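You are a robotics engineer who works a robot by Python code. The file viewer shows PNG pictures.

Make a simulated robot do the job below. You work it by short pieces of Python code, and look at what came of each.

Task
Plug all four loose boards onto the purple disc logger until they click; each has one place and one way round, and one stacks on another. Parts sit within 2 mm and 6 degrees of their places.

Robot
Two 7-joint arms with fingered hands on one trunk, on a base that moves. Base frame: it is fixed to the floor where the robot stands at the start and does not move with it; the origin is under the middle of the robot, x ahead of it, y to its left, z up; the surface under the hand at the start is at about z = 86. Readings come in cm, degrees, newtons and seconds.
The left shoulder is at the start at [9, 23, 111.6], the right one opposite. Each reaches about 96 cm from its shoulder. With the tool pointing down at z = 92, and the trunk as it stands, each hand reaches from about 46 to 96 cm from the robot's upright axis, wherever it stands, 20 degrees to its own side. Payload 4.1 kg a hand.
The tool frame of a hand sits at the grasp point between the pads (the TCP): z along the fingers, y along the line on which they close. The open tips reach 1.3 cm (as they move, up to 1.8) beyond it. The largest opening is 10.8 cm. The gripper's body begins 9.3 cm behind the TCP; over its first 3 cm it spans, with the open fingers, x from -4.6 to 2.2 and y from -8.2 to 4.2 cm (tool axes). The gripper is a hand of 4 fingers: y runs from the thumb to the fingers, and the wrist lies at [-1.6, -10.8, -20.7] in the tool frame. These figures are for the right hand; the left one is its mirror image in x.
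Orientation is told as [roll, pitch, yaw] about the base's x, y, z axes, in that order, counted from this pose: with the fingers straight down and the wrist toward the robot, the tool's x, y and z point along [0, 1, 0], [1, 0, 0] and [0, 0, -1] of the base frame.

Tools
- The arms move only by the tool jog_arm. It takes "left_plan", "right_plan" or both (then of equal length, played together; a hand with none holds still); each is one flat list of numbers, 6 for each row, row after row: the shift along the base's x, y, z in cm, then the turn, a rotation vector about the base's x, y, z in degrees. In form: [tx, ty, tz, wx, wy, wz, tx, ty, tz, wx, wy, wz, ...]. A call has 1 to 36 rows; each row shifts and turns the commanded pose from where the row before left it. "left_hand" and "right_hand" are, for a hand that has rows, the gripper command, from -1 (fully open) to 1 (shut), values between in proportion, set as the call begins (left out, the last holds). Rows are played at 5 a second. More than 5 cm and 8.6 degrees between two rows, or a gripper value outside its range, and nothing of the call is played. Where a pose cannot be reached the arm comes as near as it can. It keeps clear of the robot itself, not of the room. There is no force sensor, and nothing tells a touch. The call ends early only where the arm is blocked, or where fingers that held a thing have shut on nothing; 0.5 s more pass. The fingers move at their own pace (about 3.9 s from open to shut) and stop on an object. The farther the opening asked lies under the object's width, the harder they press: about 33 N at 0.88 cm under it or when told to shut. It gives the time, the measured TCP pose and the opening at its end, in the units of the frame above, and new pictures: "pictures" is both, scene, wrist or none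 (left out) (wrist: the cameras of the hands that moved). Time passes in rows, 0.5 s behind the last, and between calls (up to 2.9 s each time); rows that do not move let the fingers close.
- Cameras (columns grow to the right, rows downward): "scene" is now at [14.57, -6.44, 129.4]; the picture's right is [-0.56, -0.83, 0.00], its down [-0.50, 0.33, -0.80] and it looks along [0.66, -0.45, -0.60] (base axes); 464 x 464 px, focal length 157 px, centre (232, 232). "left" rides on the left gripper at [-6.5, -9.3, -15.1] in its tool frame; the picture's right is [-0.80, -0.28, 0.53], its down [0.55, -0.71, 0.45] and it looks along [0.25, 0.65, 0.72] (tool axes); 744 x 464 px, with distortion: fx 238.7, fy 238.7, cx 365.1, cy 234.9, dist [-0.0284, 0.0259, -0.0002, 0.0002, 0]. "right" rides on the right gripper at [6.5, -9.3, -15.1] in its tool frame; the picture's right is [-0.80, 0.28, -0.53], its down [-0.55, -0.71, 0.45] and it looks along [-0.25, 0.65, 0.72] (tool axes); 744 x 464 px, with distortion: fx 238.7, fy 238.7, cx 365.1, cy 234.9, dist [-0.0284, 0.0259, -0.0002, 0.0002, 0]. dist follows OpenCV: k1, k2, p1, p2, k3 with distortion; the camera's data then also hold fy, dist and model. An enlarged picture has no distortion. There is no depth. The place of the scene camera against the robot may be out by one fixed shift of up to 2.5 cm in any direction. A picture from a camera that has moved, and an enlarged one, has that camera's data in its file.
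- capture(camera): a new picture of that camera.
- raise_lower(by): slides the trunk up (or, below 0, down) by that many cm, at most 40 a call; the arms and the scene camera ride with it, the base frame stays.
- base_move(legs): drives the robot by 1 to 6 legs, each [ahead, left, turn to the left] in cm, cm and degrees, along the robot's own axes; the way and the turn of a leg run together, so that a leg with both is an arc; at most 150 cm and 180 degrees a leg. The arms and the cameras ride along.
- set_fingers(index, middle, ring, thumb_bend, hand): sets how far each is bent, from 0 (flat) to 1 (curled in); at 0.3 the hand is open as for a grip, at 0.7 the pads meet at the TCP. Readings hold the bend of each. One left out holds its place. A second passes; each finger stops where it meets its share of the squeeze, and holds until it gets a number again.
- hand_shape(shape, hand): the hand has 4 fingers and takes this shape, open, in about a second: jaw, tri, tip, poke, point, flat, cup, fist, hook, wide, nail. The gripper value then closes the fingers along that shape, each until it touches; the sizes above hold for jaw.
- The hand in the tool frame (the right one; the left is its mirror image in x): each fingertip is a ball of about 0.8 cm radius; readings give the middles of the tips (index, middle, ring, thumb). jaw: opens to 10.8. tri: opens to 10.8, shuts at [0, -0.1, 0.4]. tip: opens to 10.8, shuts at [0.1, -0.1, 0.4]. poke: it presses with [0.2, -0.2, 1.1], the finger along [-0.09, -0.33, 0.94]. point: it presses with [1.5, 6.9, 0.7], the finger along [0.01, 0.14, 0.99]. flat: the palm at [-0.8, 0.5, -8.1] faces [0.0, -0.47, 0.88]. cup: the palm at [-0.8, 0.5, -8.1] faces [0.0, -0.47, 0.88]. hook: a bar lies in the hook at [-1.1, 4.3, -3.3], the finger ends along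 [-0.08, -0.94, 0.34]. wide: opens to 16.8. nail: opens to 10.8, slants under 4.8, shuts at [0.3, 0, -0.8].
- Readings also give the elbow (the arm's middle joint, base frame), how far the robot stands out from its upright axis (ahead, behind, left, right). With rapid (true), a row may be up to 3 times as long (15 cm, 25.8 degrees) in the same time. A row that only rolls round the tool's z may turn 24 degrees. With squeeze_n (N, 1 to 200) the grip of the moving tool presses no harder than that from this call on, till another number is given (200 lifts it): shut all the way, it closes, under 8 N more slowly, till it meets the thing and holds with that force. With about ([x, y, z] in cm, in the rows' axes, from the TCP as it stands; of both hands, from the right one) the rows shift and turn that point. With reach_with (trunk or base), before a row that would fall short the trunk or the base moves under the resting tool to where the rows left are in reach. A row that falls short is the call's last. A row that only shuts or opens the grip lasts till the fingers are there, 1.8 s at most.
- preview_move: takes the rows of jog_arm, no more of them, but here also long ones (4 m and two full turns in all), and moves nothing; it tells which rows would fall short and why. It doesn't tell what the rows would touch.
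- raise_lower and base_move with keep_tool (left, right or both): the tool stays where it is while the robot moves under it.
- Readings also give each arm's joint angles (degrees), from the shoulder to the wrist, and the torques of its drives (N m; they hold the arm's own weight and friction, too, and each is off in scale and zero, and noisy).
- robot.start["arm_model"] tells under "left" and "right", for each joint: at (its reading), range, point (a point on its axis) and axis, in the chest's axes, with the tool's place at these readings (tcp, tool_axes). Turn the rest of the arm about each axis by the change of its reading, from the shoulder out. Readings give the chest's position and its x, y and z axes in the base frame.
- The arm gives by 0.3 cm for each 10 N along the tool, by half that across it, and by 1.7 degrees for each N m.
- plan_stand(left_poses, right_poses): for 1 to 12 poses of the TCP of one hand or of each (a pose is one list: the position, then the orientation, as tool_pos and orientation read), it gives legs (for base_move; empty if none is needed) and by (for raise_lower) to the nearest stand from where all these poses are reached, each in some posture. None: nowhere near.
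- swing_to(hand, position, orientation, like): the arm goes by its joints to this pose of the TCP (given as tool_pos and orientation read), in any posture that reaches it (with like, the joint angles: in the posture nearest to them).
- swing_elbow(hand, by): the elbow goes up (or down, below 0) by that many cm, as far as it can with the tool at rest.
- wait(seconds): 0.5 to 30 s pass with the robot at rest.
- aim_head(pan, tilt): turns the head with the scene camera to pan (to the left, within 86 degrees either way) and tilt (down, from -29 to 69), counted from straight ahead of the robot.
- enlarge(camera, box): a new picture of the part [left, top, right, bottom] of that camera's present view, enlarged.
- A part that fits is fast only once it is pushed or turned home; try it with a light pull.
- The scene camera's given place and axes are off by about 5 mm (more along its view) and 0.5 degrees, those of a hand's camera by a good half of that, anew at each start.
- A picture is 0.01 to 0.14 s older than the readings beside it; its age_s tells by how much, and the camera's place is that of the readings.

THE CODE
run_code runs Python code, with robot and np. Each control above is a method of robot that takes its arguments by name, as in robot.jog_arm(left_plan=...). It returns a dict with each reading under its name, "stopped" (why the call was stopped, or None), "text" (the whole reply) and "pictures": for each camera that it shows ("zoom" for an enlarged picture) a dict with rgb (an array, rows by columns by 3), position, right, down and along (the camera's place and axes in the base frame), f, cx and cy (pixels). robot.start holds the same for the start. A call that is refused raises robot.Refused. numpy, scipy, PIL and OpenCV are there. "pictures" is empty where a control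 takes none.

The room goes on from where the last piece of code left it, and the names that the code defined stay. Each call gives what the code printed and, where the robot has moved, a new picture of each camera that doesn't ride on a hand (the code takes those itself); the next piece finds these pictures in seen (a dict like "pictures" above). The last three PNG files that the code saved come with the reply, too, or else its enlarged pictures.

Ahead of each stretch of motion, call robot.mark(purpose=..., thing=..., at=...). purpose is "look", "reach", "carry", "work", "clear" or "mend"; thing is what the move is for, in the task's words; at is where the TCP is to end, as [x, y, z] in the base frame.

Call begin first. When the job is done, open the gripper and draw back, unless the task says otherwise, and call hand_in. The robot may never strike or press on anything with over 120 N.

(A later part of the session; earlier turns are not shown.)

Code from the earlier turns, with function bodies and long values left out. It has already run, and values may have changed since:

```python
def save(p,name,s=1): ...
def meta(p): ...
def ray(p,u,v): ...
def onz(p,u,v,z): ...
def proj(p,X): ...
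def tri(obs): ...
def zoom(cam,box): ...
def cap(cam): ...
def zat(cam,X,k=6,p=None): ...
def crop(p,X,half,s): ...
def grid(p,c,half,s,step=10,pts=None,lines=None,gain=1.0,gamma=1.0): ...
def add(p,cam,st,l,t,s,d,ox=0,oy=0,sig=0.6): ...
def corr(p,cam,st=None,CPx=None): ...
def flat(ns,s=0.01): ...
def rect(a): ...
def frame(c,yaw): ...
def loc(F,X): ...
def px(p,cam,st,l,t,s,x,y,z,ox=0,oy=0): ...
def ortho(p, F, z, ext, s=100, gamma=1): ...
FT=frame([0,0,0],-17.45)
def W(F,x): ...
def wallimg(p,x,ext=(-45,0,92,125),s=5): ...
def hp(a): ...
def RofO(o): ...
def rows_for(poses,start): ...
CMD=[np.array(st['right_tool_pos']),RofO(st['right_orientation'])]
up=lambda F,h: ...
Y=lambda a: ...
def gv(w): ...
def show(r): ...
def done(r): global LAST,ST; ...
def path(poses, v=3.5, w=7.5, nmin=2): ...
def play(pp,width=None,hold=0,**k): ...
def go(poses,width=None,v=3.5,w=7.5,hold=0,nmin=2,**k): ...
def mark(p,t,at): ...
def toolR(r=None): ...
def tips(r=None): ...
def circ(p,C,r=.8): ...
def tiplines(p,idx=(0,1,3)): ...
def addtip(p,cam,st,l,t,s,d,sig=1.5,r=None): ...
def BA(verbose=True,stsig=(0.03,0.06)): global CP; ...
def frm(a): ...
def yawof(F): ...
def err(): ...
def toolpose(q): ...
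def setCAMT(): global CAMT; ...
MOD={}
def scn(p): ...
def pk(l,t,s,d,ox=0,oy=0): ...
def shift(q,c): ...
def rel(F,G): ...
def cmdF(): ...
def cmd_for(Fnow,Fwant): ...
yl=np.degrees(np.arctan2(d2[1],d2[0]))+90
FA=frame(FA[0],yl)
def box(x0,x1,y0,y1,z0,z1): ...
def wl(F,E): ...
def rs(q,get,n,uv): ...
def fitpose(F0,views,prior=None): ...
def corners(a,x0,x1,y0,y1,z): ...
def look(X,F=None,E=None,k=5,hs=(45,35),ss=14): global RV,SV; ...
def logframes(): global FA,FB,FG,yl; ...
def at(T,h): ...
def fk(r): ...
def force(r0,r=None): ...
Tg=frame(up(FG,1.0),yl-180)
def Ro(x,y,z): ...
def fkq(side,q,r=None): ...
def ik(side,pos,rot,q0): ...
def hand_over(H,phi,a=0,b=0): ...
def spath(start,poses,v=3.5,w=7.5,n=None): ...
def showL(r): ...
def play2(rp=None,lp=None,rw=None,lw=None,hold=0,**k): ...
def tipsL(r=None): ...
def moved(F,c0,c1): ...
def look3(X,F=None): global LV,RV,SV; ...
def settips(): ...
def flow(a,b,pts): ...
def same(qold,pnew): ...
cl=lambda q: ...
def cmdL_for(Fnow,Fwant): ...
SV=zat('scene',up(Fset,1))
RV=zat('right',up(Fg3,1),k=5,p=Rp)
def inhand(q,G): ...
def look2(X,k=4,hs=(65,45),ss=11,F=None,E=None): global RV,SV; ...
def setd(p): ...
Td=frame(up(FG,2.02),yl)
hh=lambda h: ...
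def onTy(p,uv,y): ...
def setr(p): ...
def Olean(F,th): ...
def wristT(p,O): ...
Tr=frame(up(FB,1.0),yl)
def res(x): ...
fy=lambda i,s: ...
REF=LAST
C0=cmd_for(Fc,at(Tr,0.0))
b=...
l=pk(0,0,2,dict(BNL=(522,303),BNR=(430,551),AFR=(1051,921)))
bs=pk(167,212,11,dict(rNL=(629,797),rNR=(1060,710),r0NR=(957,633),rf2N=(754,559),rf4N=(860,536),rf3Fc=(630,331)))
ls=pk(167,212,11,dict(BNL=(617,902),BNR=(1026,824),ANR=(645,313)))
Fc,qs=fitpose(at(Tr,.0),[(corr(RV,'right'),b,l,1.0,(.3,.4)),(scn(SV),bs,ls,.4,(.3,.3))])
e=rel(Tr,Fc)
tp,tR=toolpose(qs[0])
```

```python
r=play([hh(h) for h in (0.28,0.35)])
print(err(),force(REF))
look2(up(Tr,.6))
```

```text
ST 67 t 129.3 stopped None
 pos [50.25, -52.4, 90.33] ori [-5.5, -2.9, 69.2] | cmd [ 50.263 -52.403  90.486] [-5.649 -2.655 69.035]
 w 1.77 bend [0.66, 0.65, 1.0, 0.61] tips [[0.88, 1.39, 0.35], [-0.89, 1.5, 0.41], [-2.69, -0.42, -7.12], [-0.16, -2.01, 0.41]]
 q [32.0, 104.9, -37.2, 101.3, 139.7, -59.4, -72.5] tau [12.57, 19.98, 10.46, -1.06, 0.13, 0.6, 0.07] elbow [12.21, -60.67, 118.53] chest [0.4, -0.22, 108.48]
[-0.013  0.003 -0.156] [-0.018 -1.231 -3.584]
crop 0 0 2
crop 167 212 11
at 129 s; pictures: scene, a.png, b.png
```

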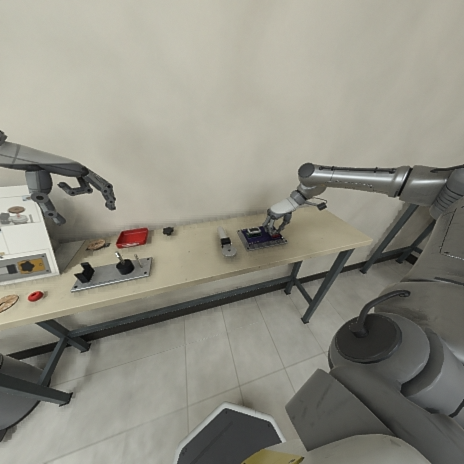

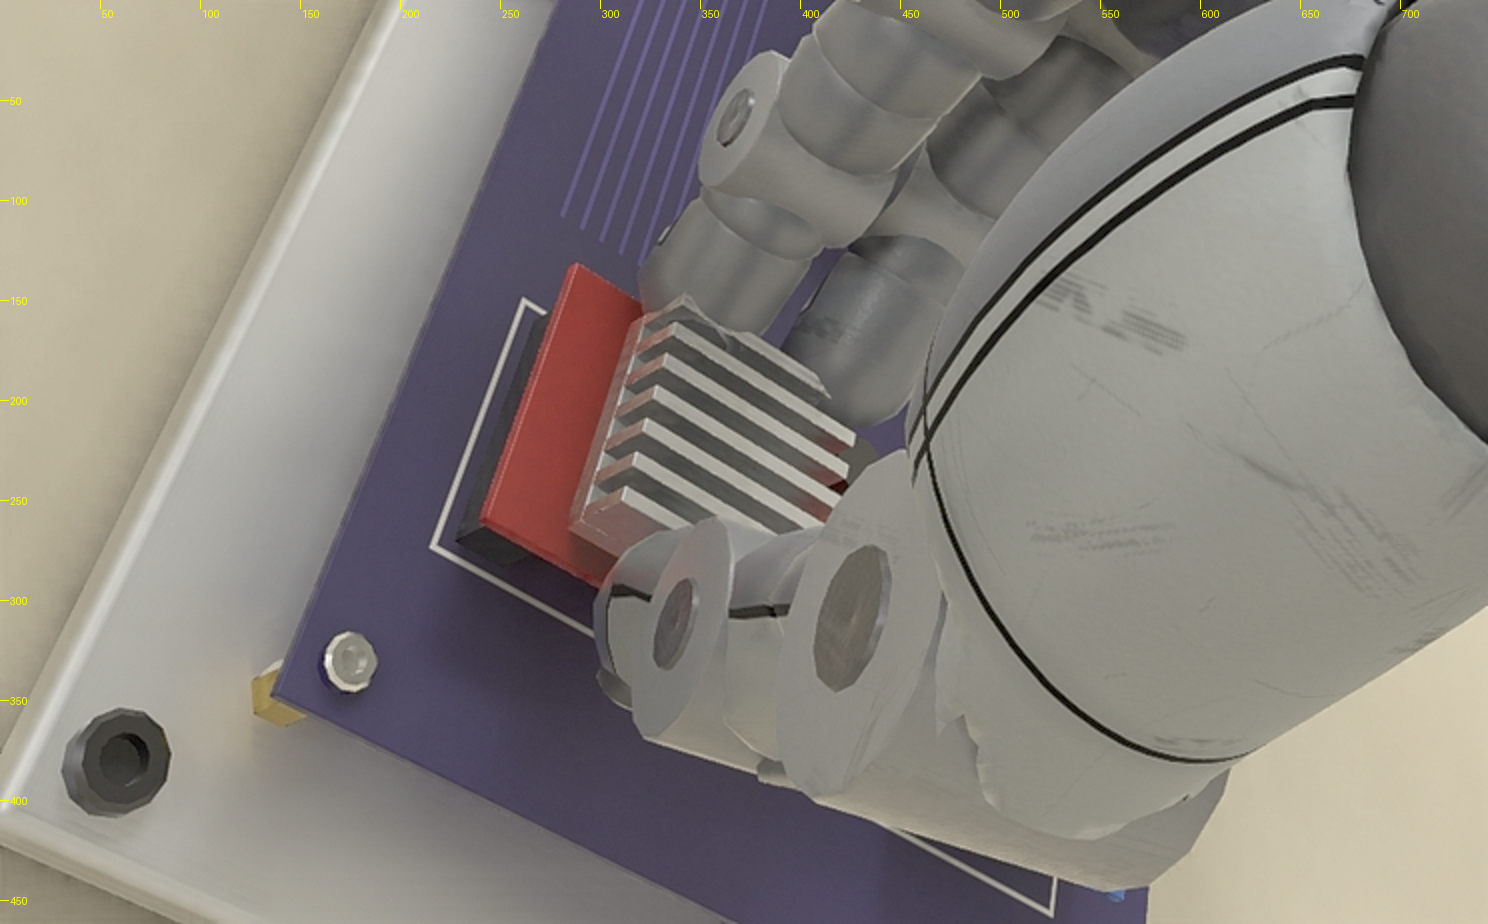

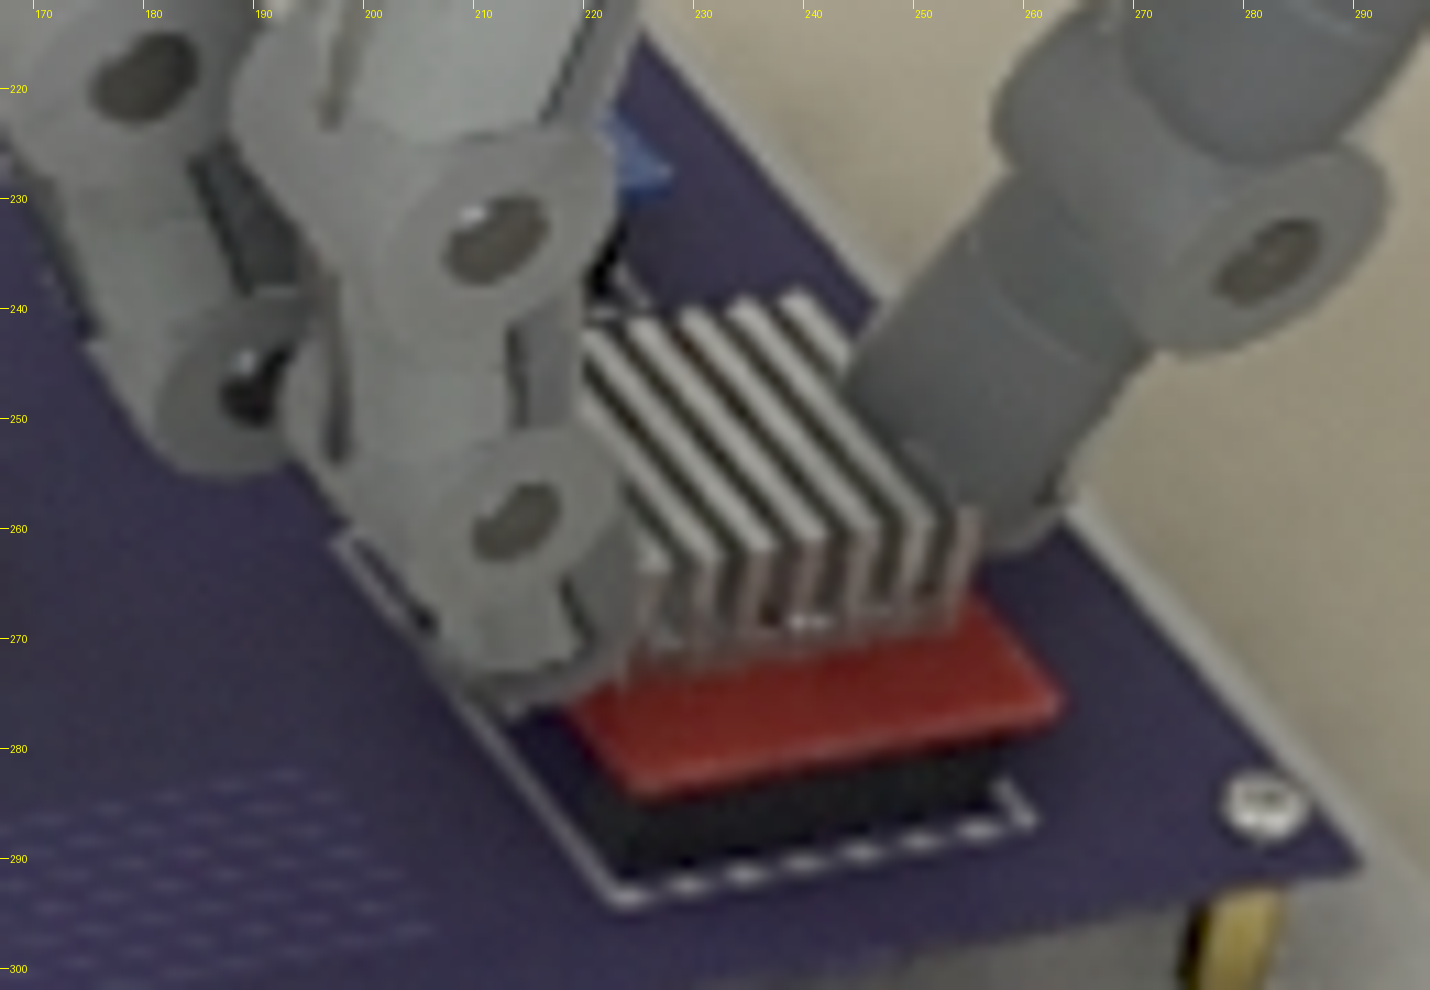

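```python
End=C0[0]+FT[1]@np.array([-1.5,0,14.0])
mark('clear','red board',End)
r=play([hh(0.12)],width=4.0,hold=2)
pp=spath(CMD,[(hh(4)[0],CMD[1]),(End,CMD[1])],v=2.6)
pv=robot.preview_move(right_plan=rows_for(pp,CMD)); print(pv['text'][:300])
if r['right_width']>3.3 and pv['text'].startswith('every row'):
    r=play(pp,width=9.0)
    S3=zat('scene',W(FT,[65,-31,89])); save(grid(scn(S3),W(FT,[64.5,-32,89]),(125,75),6,10,gamma=.6),'b.png')
    Rp=cap('right'); RV=zat('right',W(FT,[66,-31,89]),k=4,p=Rp)
    save(grid(corr(RV,'right'),(372,231),(372,231),2,50,gamma=.65),'a.png')
    Lp=cap('left'); L2=zat('left',W(FT,[66,-31,89]),k=6,p=Lp); save(grid(corr(L2,'left'),W(FT,[65,-31,89]),(200,150),3.5,50,gamma=.65),'c.png')
```

```text
ST 68 t 130.4 stopped None
 pos [50.26, -52.38, 90.34] ori [-5.5, -2.9, 69.1] | cmd [ 50.263 -52.403  90.256] [-5.649 -2.655 69.035]
 w 3.51 bend [0.57, 0.57, 0.99, 0.55] tips [[0.86, 2.51, 0.48], [-0.82, 2.47, 0.49], [-2.72, -0.62, -6.59], [-0.15, -2.87, 0.26]]
 q [32.0, 104.9, -37.2, 101.1, 139.7, -59.4, -72.7] tau [10.03, 18.4, 8.85, -1.29, -0.2, 0.35, -0.03] elbow [12.26, -60.92, 118.54] chest [0.32, -0.22, 108.41]
every row is in reach
right fingertips at the last pose, as now bent (base frame): [[49.0, -49.2, 103.8], [50.6, -49.9, 103.9], [50.4, -53.5, 110.9], [48.0, -54.7, 103.7]]
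ST 69 t 132.2 stopped None
 pos [48.91, -51.86, 104.28] ori [-5.6, -2.9, 69.2] | cmd [ 48.832 -51.953 104.136] [-5.649 -2.655 69.035]
 w 9.28 bend [0.36, 0.37, 0.95, 0.35] tips [[0.9, 5.26, 0.48], [-0.83, 5.25, 0.42], [-2.71, -0.86, -6.02], [-0.67, -5.3, 0.35]]
 q [39.7, 110.8, -29.1, 98.5, 143.8, -73.2, -64.1] tau [9.48, 16.86, 9.0, -2.72, -0.42, 0.43, -0.08] elbow [9.77, -59.71, 122.77] chest [0.29, -0.21, 108.41]
crop 121 186 6
crop 0 0 2
crop 185 87 3.5
at 132 s; pictures: scene, b.png, a.png, c.png
```

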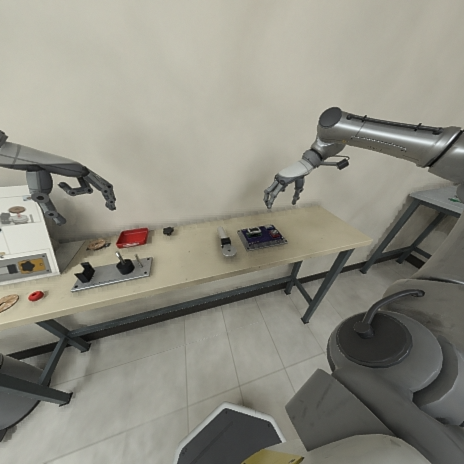

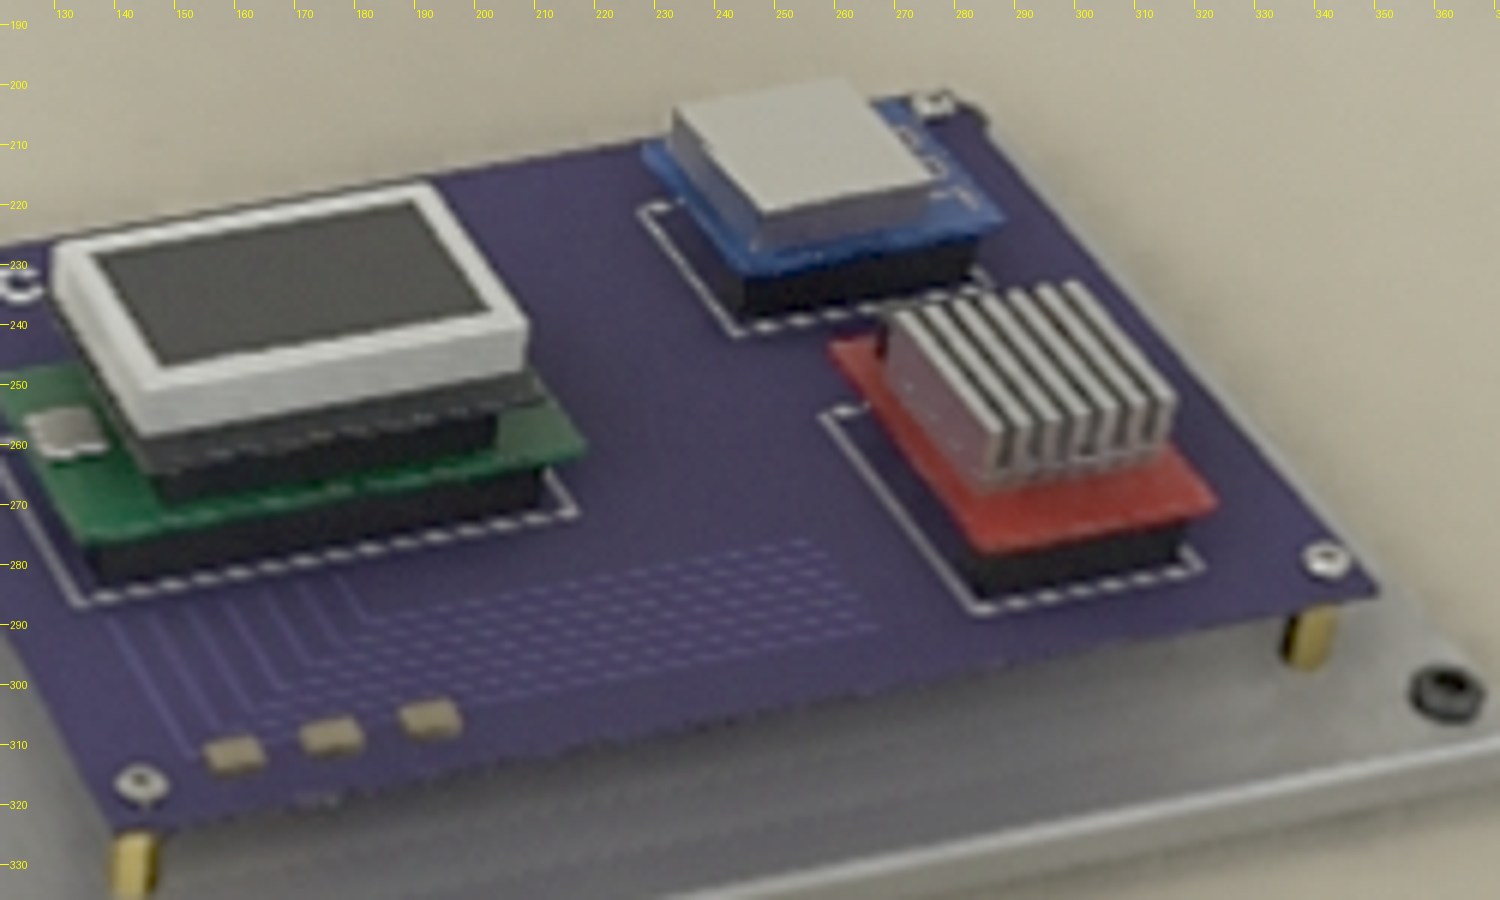

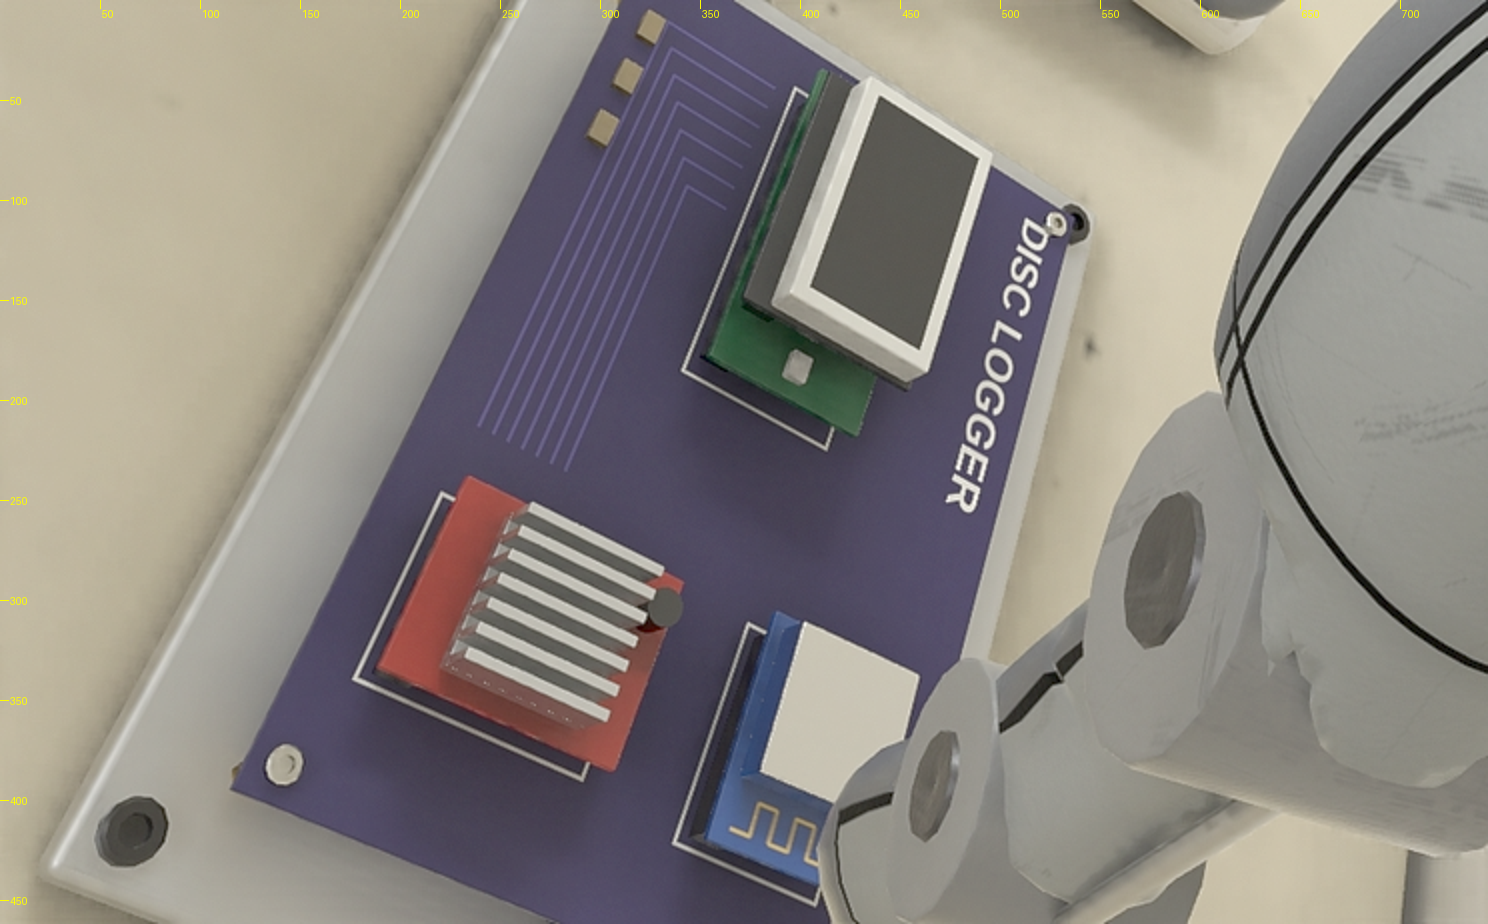

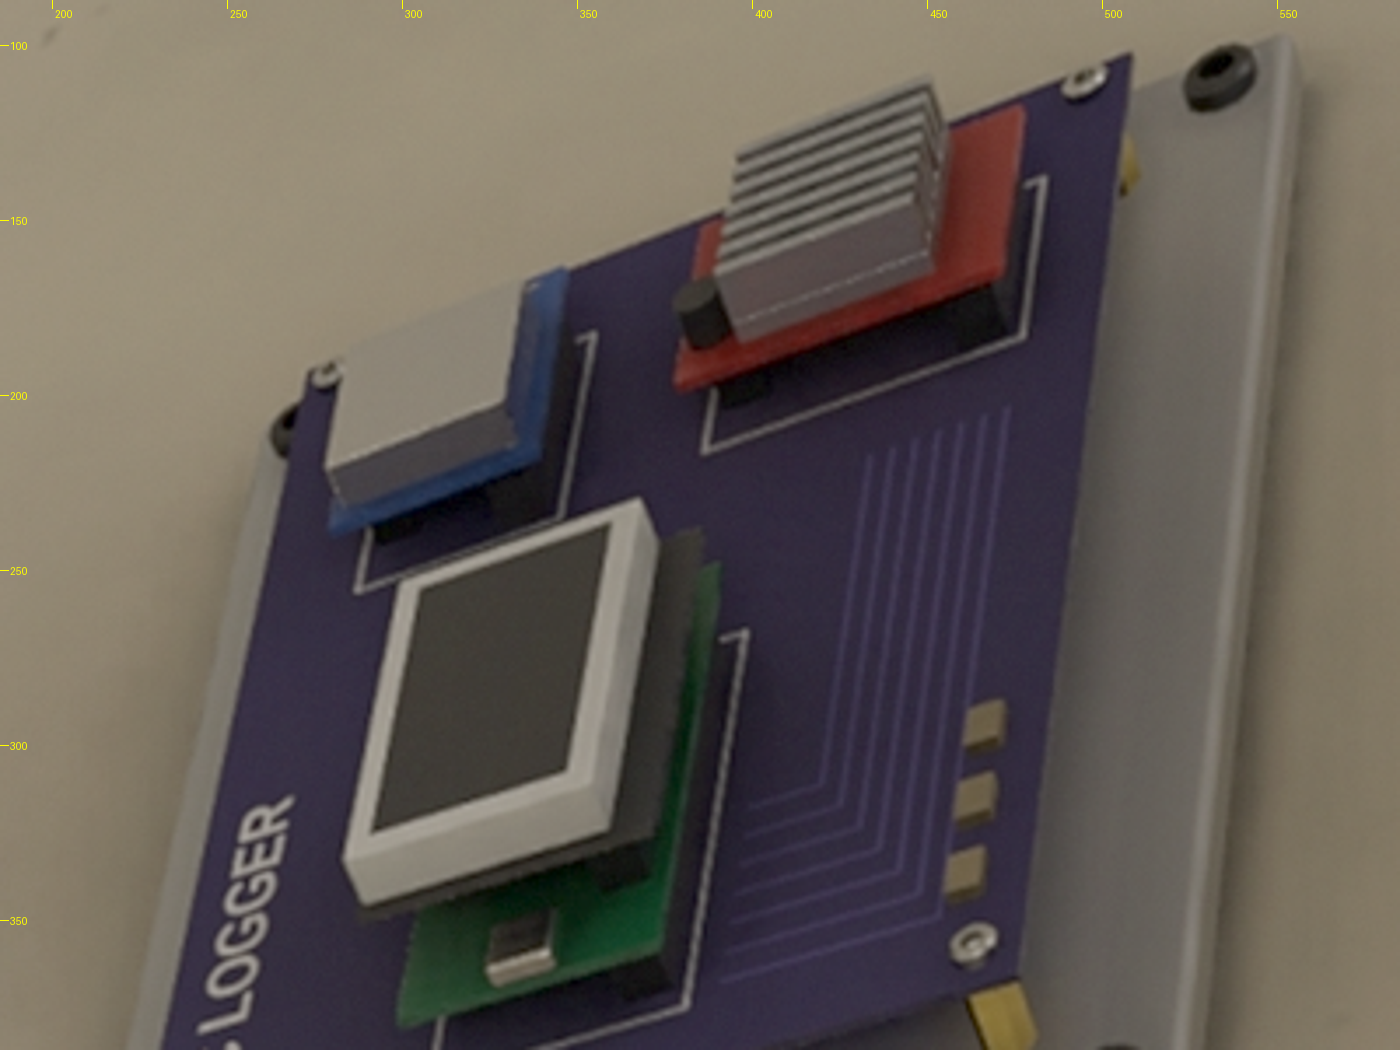

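```python
import io,contextlib
l=pk(0,0,2,dict(GNL=(797,89),GNR=(683,370),GFR=(826,448),BNL=(443,494),BNR=(355,678),BFR=(583,778),ANL=(750,624),ANR=(674,842),AFR=(815,904)))
ls=pk(121,186,6,dict(GNL=(79,603),GNR=(577,511),AFL=(640,209),ANL=(736,333),BFL=(823,415),BNL=(977,610),BNR=(1201,569)))
H={'green':(Tg,dict(gFR=(821,69),gFL=(708,355),gNL=(859,433)),dict(gFR=(80,536),gFL=(590,447))),
'display':(Td,dict(dsNL=(879,96),dsFL=(979,158),dsFR=(918,350),dsNR=(810,287),dNR=(745,295)),dict(dsFL=(91,256),dsFR=(414,198),dsNR=(494,309),dsNL=(161,367))),
'red':(Tr,dict(rNL=(470,475),rNR=(379,667),rFR=(614,770),rFL=(684,580)),dict(rFL=(826,343),rNL=(980,542),rNR=(1220,497))),
'blue':(frame(up(FA,1.0),yl-90),{},{})}
for k,(T_,b,bs) in H.items():
    if k=='blue':
        nm=lambda pre,x,y:min([n for n in MOD if n[:-2]==pre],key=lambda n:np.linalg.norm(loc(frame(T_[0],yl),W(T_,MOD[n]))[:2]-[x,y]))
        b=pk(0,0,2,{nm('b',-2,2):(779,611),nm('b',-2,-2):(705,836),nm('bc',-2,2):(805,622),nm('bc',2,2):(920,676),nm('bc',-2,-2):(761,771)})
        bs=pk(121,186,6,{nm('b',2,2):(641,143),nm('b',-2,2):(742,266),nm('b',-2,-2):(1007,216),nm('bc',-2,2):(764,210)})
    with contextlib.redirect_stdout(io.StringIO()):
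        Fc,qs=fitpose(T_,[(corr(RV,'right'),b,l,1.0,(.2,.3)),(scn(S3),bs,ls,.4,(.3,.2))])
    print(k,*[np.round(v,2) for v in rel(T_,Fc)])
a=robot.start['pictures']['scene']['rgb'];c=cap('scene')['rgb']
save(np.vstack([a[190:330,0:400],c[190:330,0:400]]),'a.png',3)
```

```text
green [-14.08   1.28 -37.46] [ 28.72 -15.69  -7.5 ]
display [ 10.73  -3.25 -11.03] [-10.58  -0.99 -17.09]
red [-40.16  14.01  30.11] [-35.3  -26.02   0.45]
blue [-0.04  0.01  0.05] [ 0.43 -0.11  1.07]
at 132 s; pictures: a.png
```

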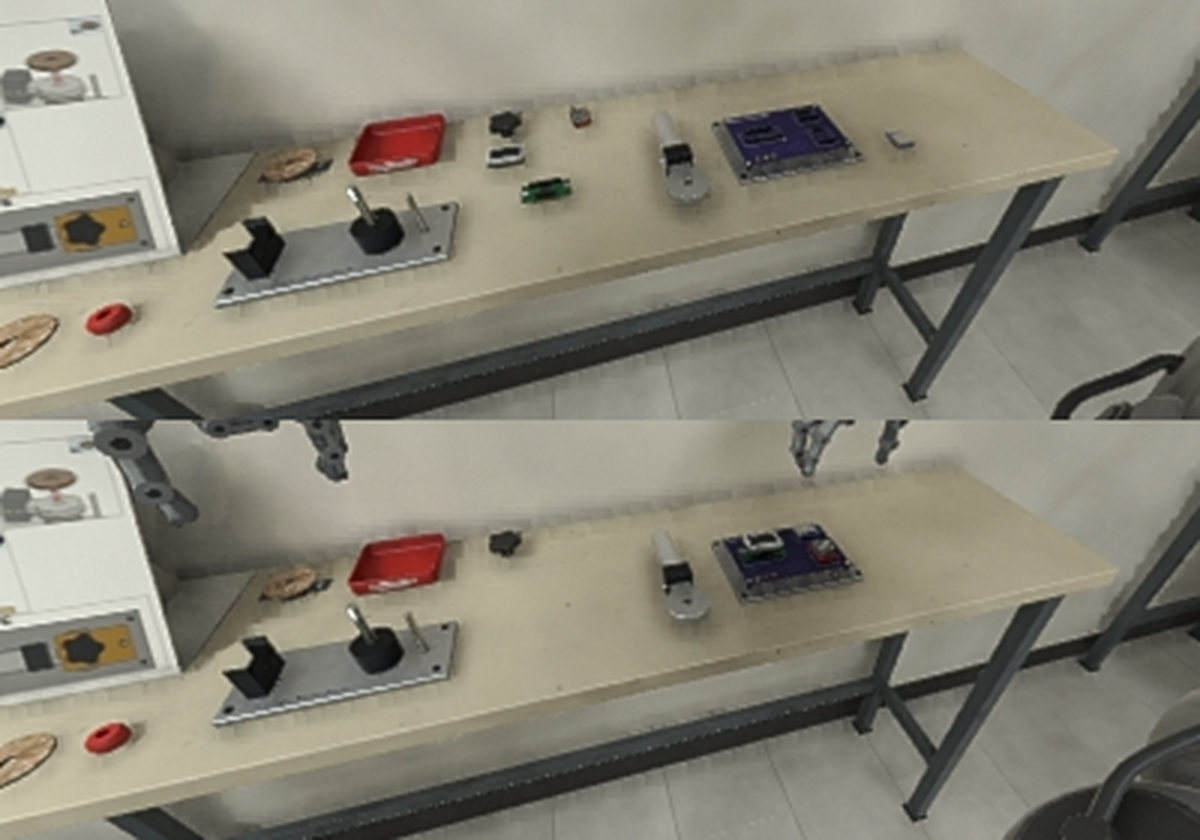

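```python
for k,(T_,b,bs) in H.items():
    if k=='blue': continue
    with contextlib.redirect_stdout(io.StringIO()):
        Fc,qs=fitpose(T_,[(corr(RV,'right'),pk(0,0,2,b),l,1.0,(.2,.3)),(scn(S3),pk(121,186,6,bs),ls,.4,(.3,.2))])
    print(k,*[np.round(v,2) for v in rel(T_,Fc)])
```

```text
green [0.02 0.   0.11] [ 0.27  3.16 -0.56]
display [-0.04  0.03  0.1 ] [-0.11  0.67  0.01]
red [0.02 0.05 0.05] [0.16 0.14 0.11]
at 132 s; pictures: none, as the robot has not moved
```

```python
S4=zat('scene',up(Tg,1.2)); save(grid(scn(S4),up(Tg,0.8),(65,45),11,10,gamma=.65),'b.png')
ll=pk(185,87,3.5,dict(GNL=(685,1003),GNR=(746,632),AFL=(358,591),ANL=(562,517),ANR=(595,333),BFL=(705,452),BNL=(1023,336),BNR=(1045,177)))
bl=pk(185,87,3.5,dict(gNR=(396,1015),gFR=(657,944),gFL=(718,561)))
Fc,qs=fitpose(Tg,[(corr(RV,'right'),pk(0,0,2,H['green'][1]),l,1.0,(.2,.3)),(scn(S3),pk(121,186,6,H['green'][2]),ls,.4,(.3,.2)),(corr(L2,'left'),bl,ll,.7,(.5,.5))])
print(rel(Tg,Fc))
```

```text
crop 165 217 11
{'gFR': [0.3, -0.0], 'gFL': [0.7, -0.3], 'gNL': [0.1, 0.8]} {'GNL': [-0.7, -0.3], 'GNR': [0.2, 0.2], 'GFR': [0.1, 0.2], 'BNL': [-0.1, -0.1], 'BNR': [0.1, -0.1], 'BFR': [-0.4, 0.4], 'ANL': [-0.7, 0.0], 'ANR': [0.2, -0.1], 'AFR': [0.2, -0.5]}
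{'gFR': [0.3, 0.3], 'gFL': [-0.4, -0.1]} {'GNL': [-0.0, -0.1], 'GNR': [-0.2, 0.1], 'AFL': [0.1, 0.0], 'ANL': [0.0, -0.2], 'BFL': [0.2, -0.1], 'BNL': [-0.1, 0.1], 'BNR': [0.0, -0.0]}
{'gNR': [-0.5, 0.1], 'gFR': [0.1, -0.3], 'gFL': [1.0, 0.0]} {'GNL': [0.1, 0.6], 'GNR': [-0.2, -0.4], 'AFL': [0.2, 0.1], 'ANL': [-0.2, 0.1], 'ANR': [0.3, 0.0], 'BFL': [-0.1, -0.3], 'BNL': [-0.3, 0.0], 'BNR': [-0.2, 0.1]}
sd [0.018 0.022 0.027 0.417 0.663 0.282] cams [-0.02  -0.02  -0.053 -0.011  0.118 -0.019 -0.007  0.04  -0.143 -0.032
  0.032 -0.004  0.097  0.149 -0.019 -0.099  0.002 -0.042]
(array([-0.   , -0.012,  0.054]), array([ 0.336,  1.849, -0.232]))
at 132 s; pictures: b.png
```

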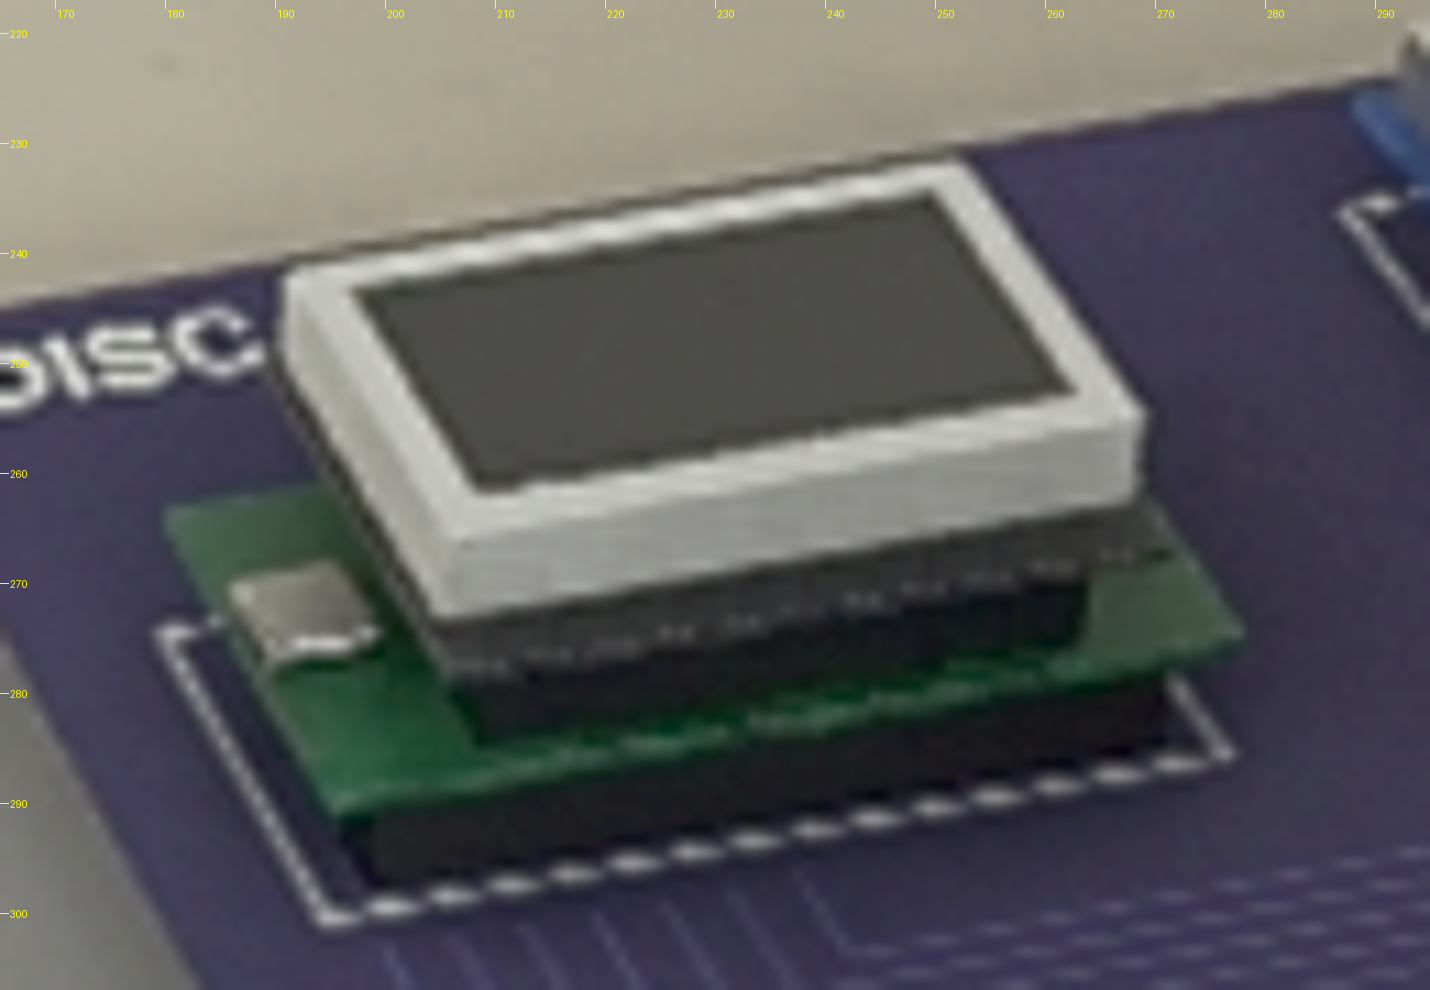

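Request:
hand_in()

```text
Handed in.
```

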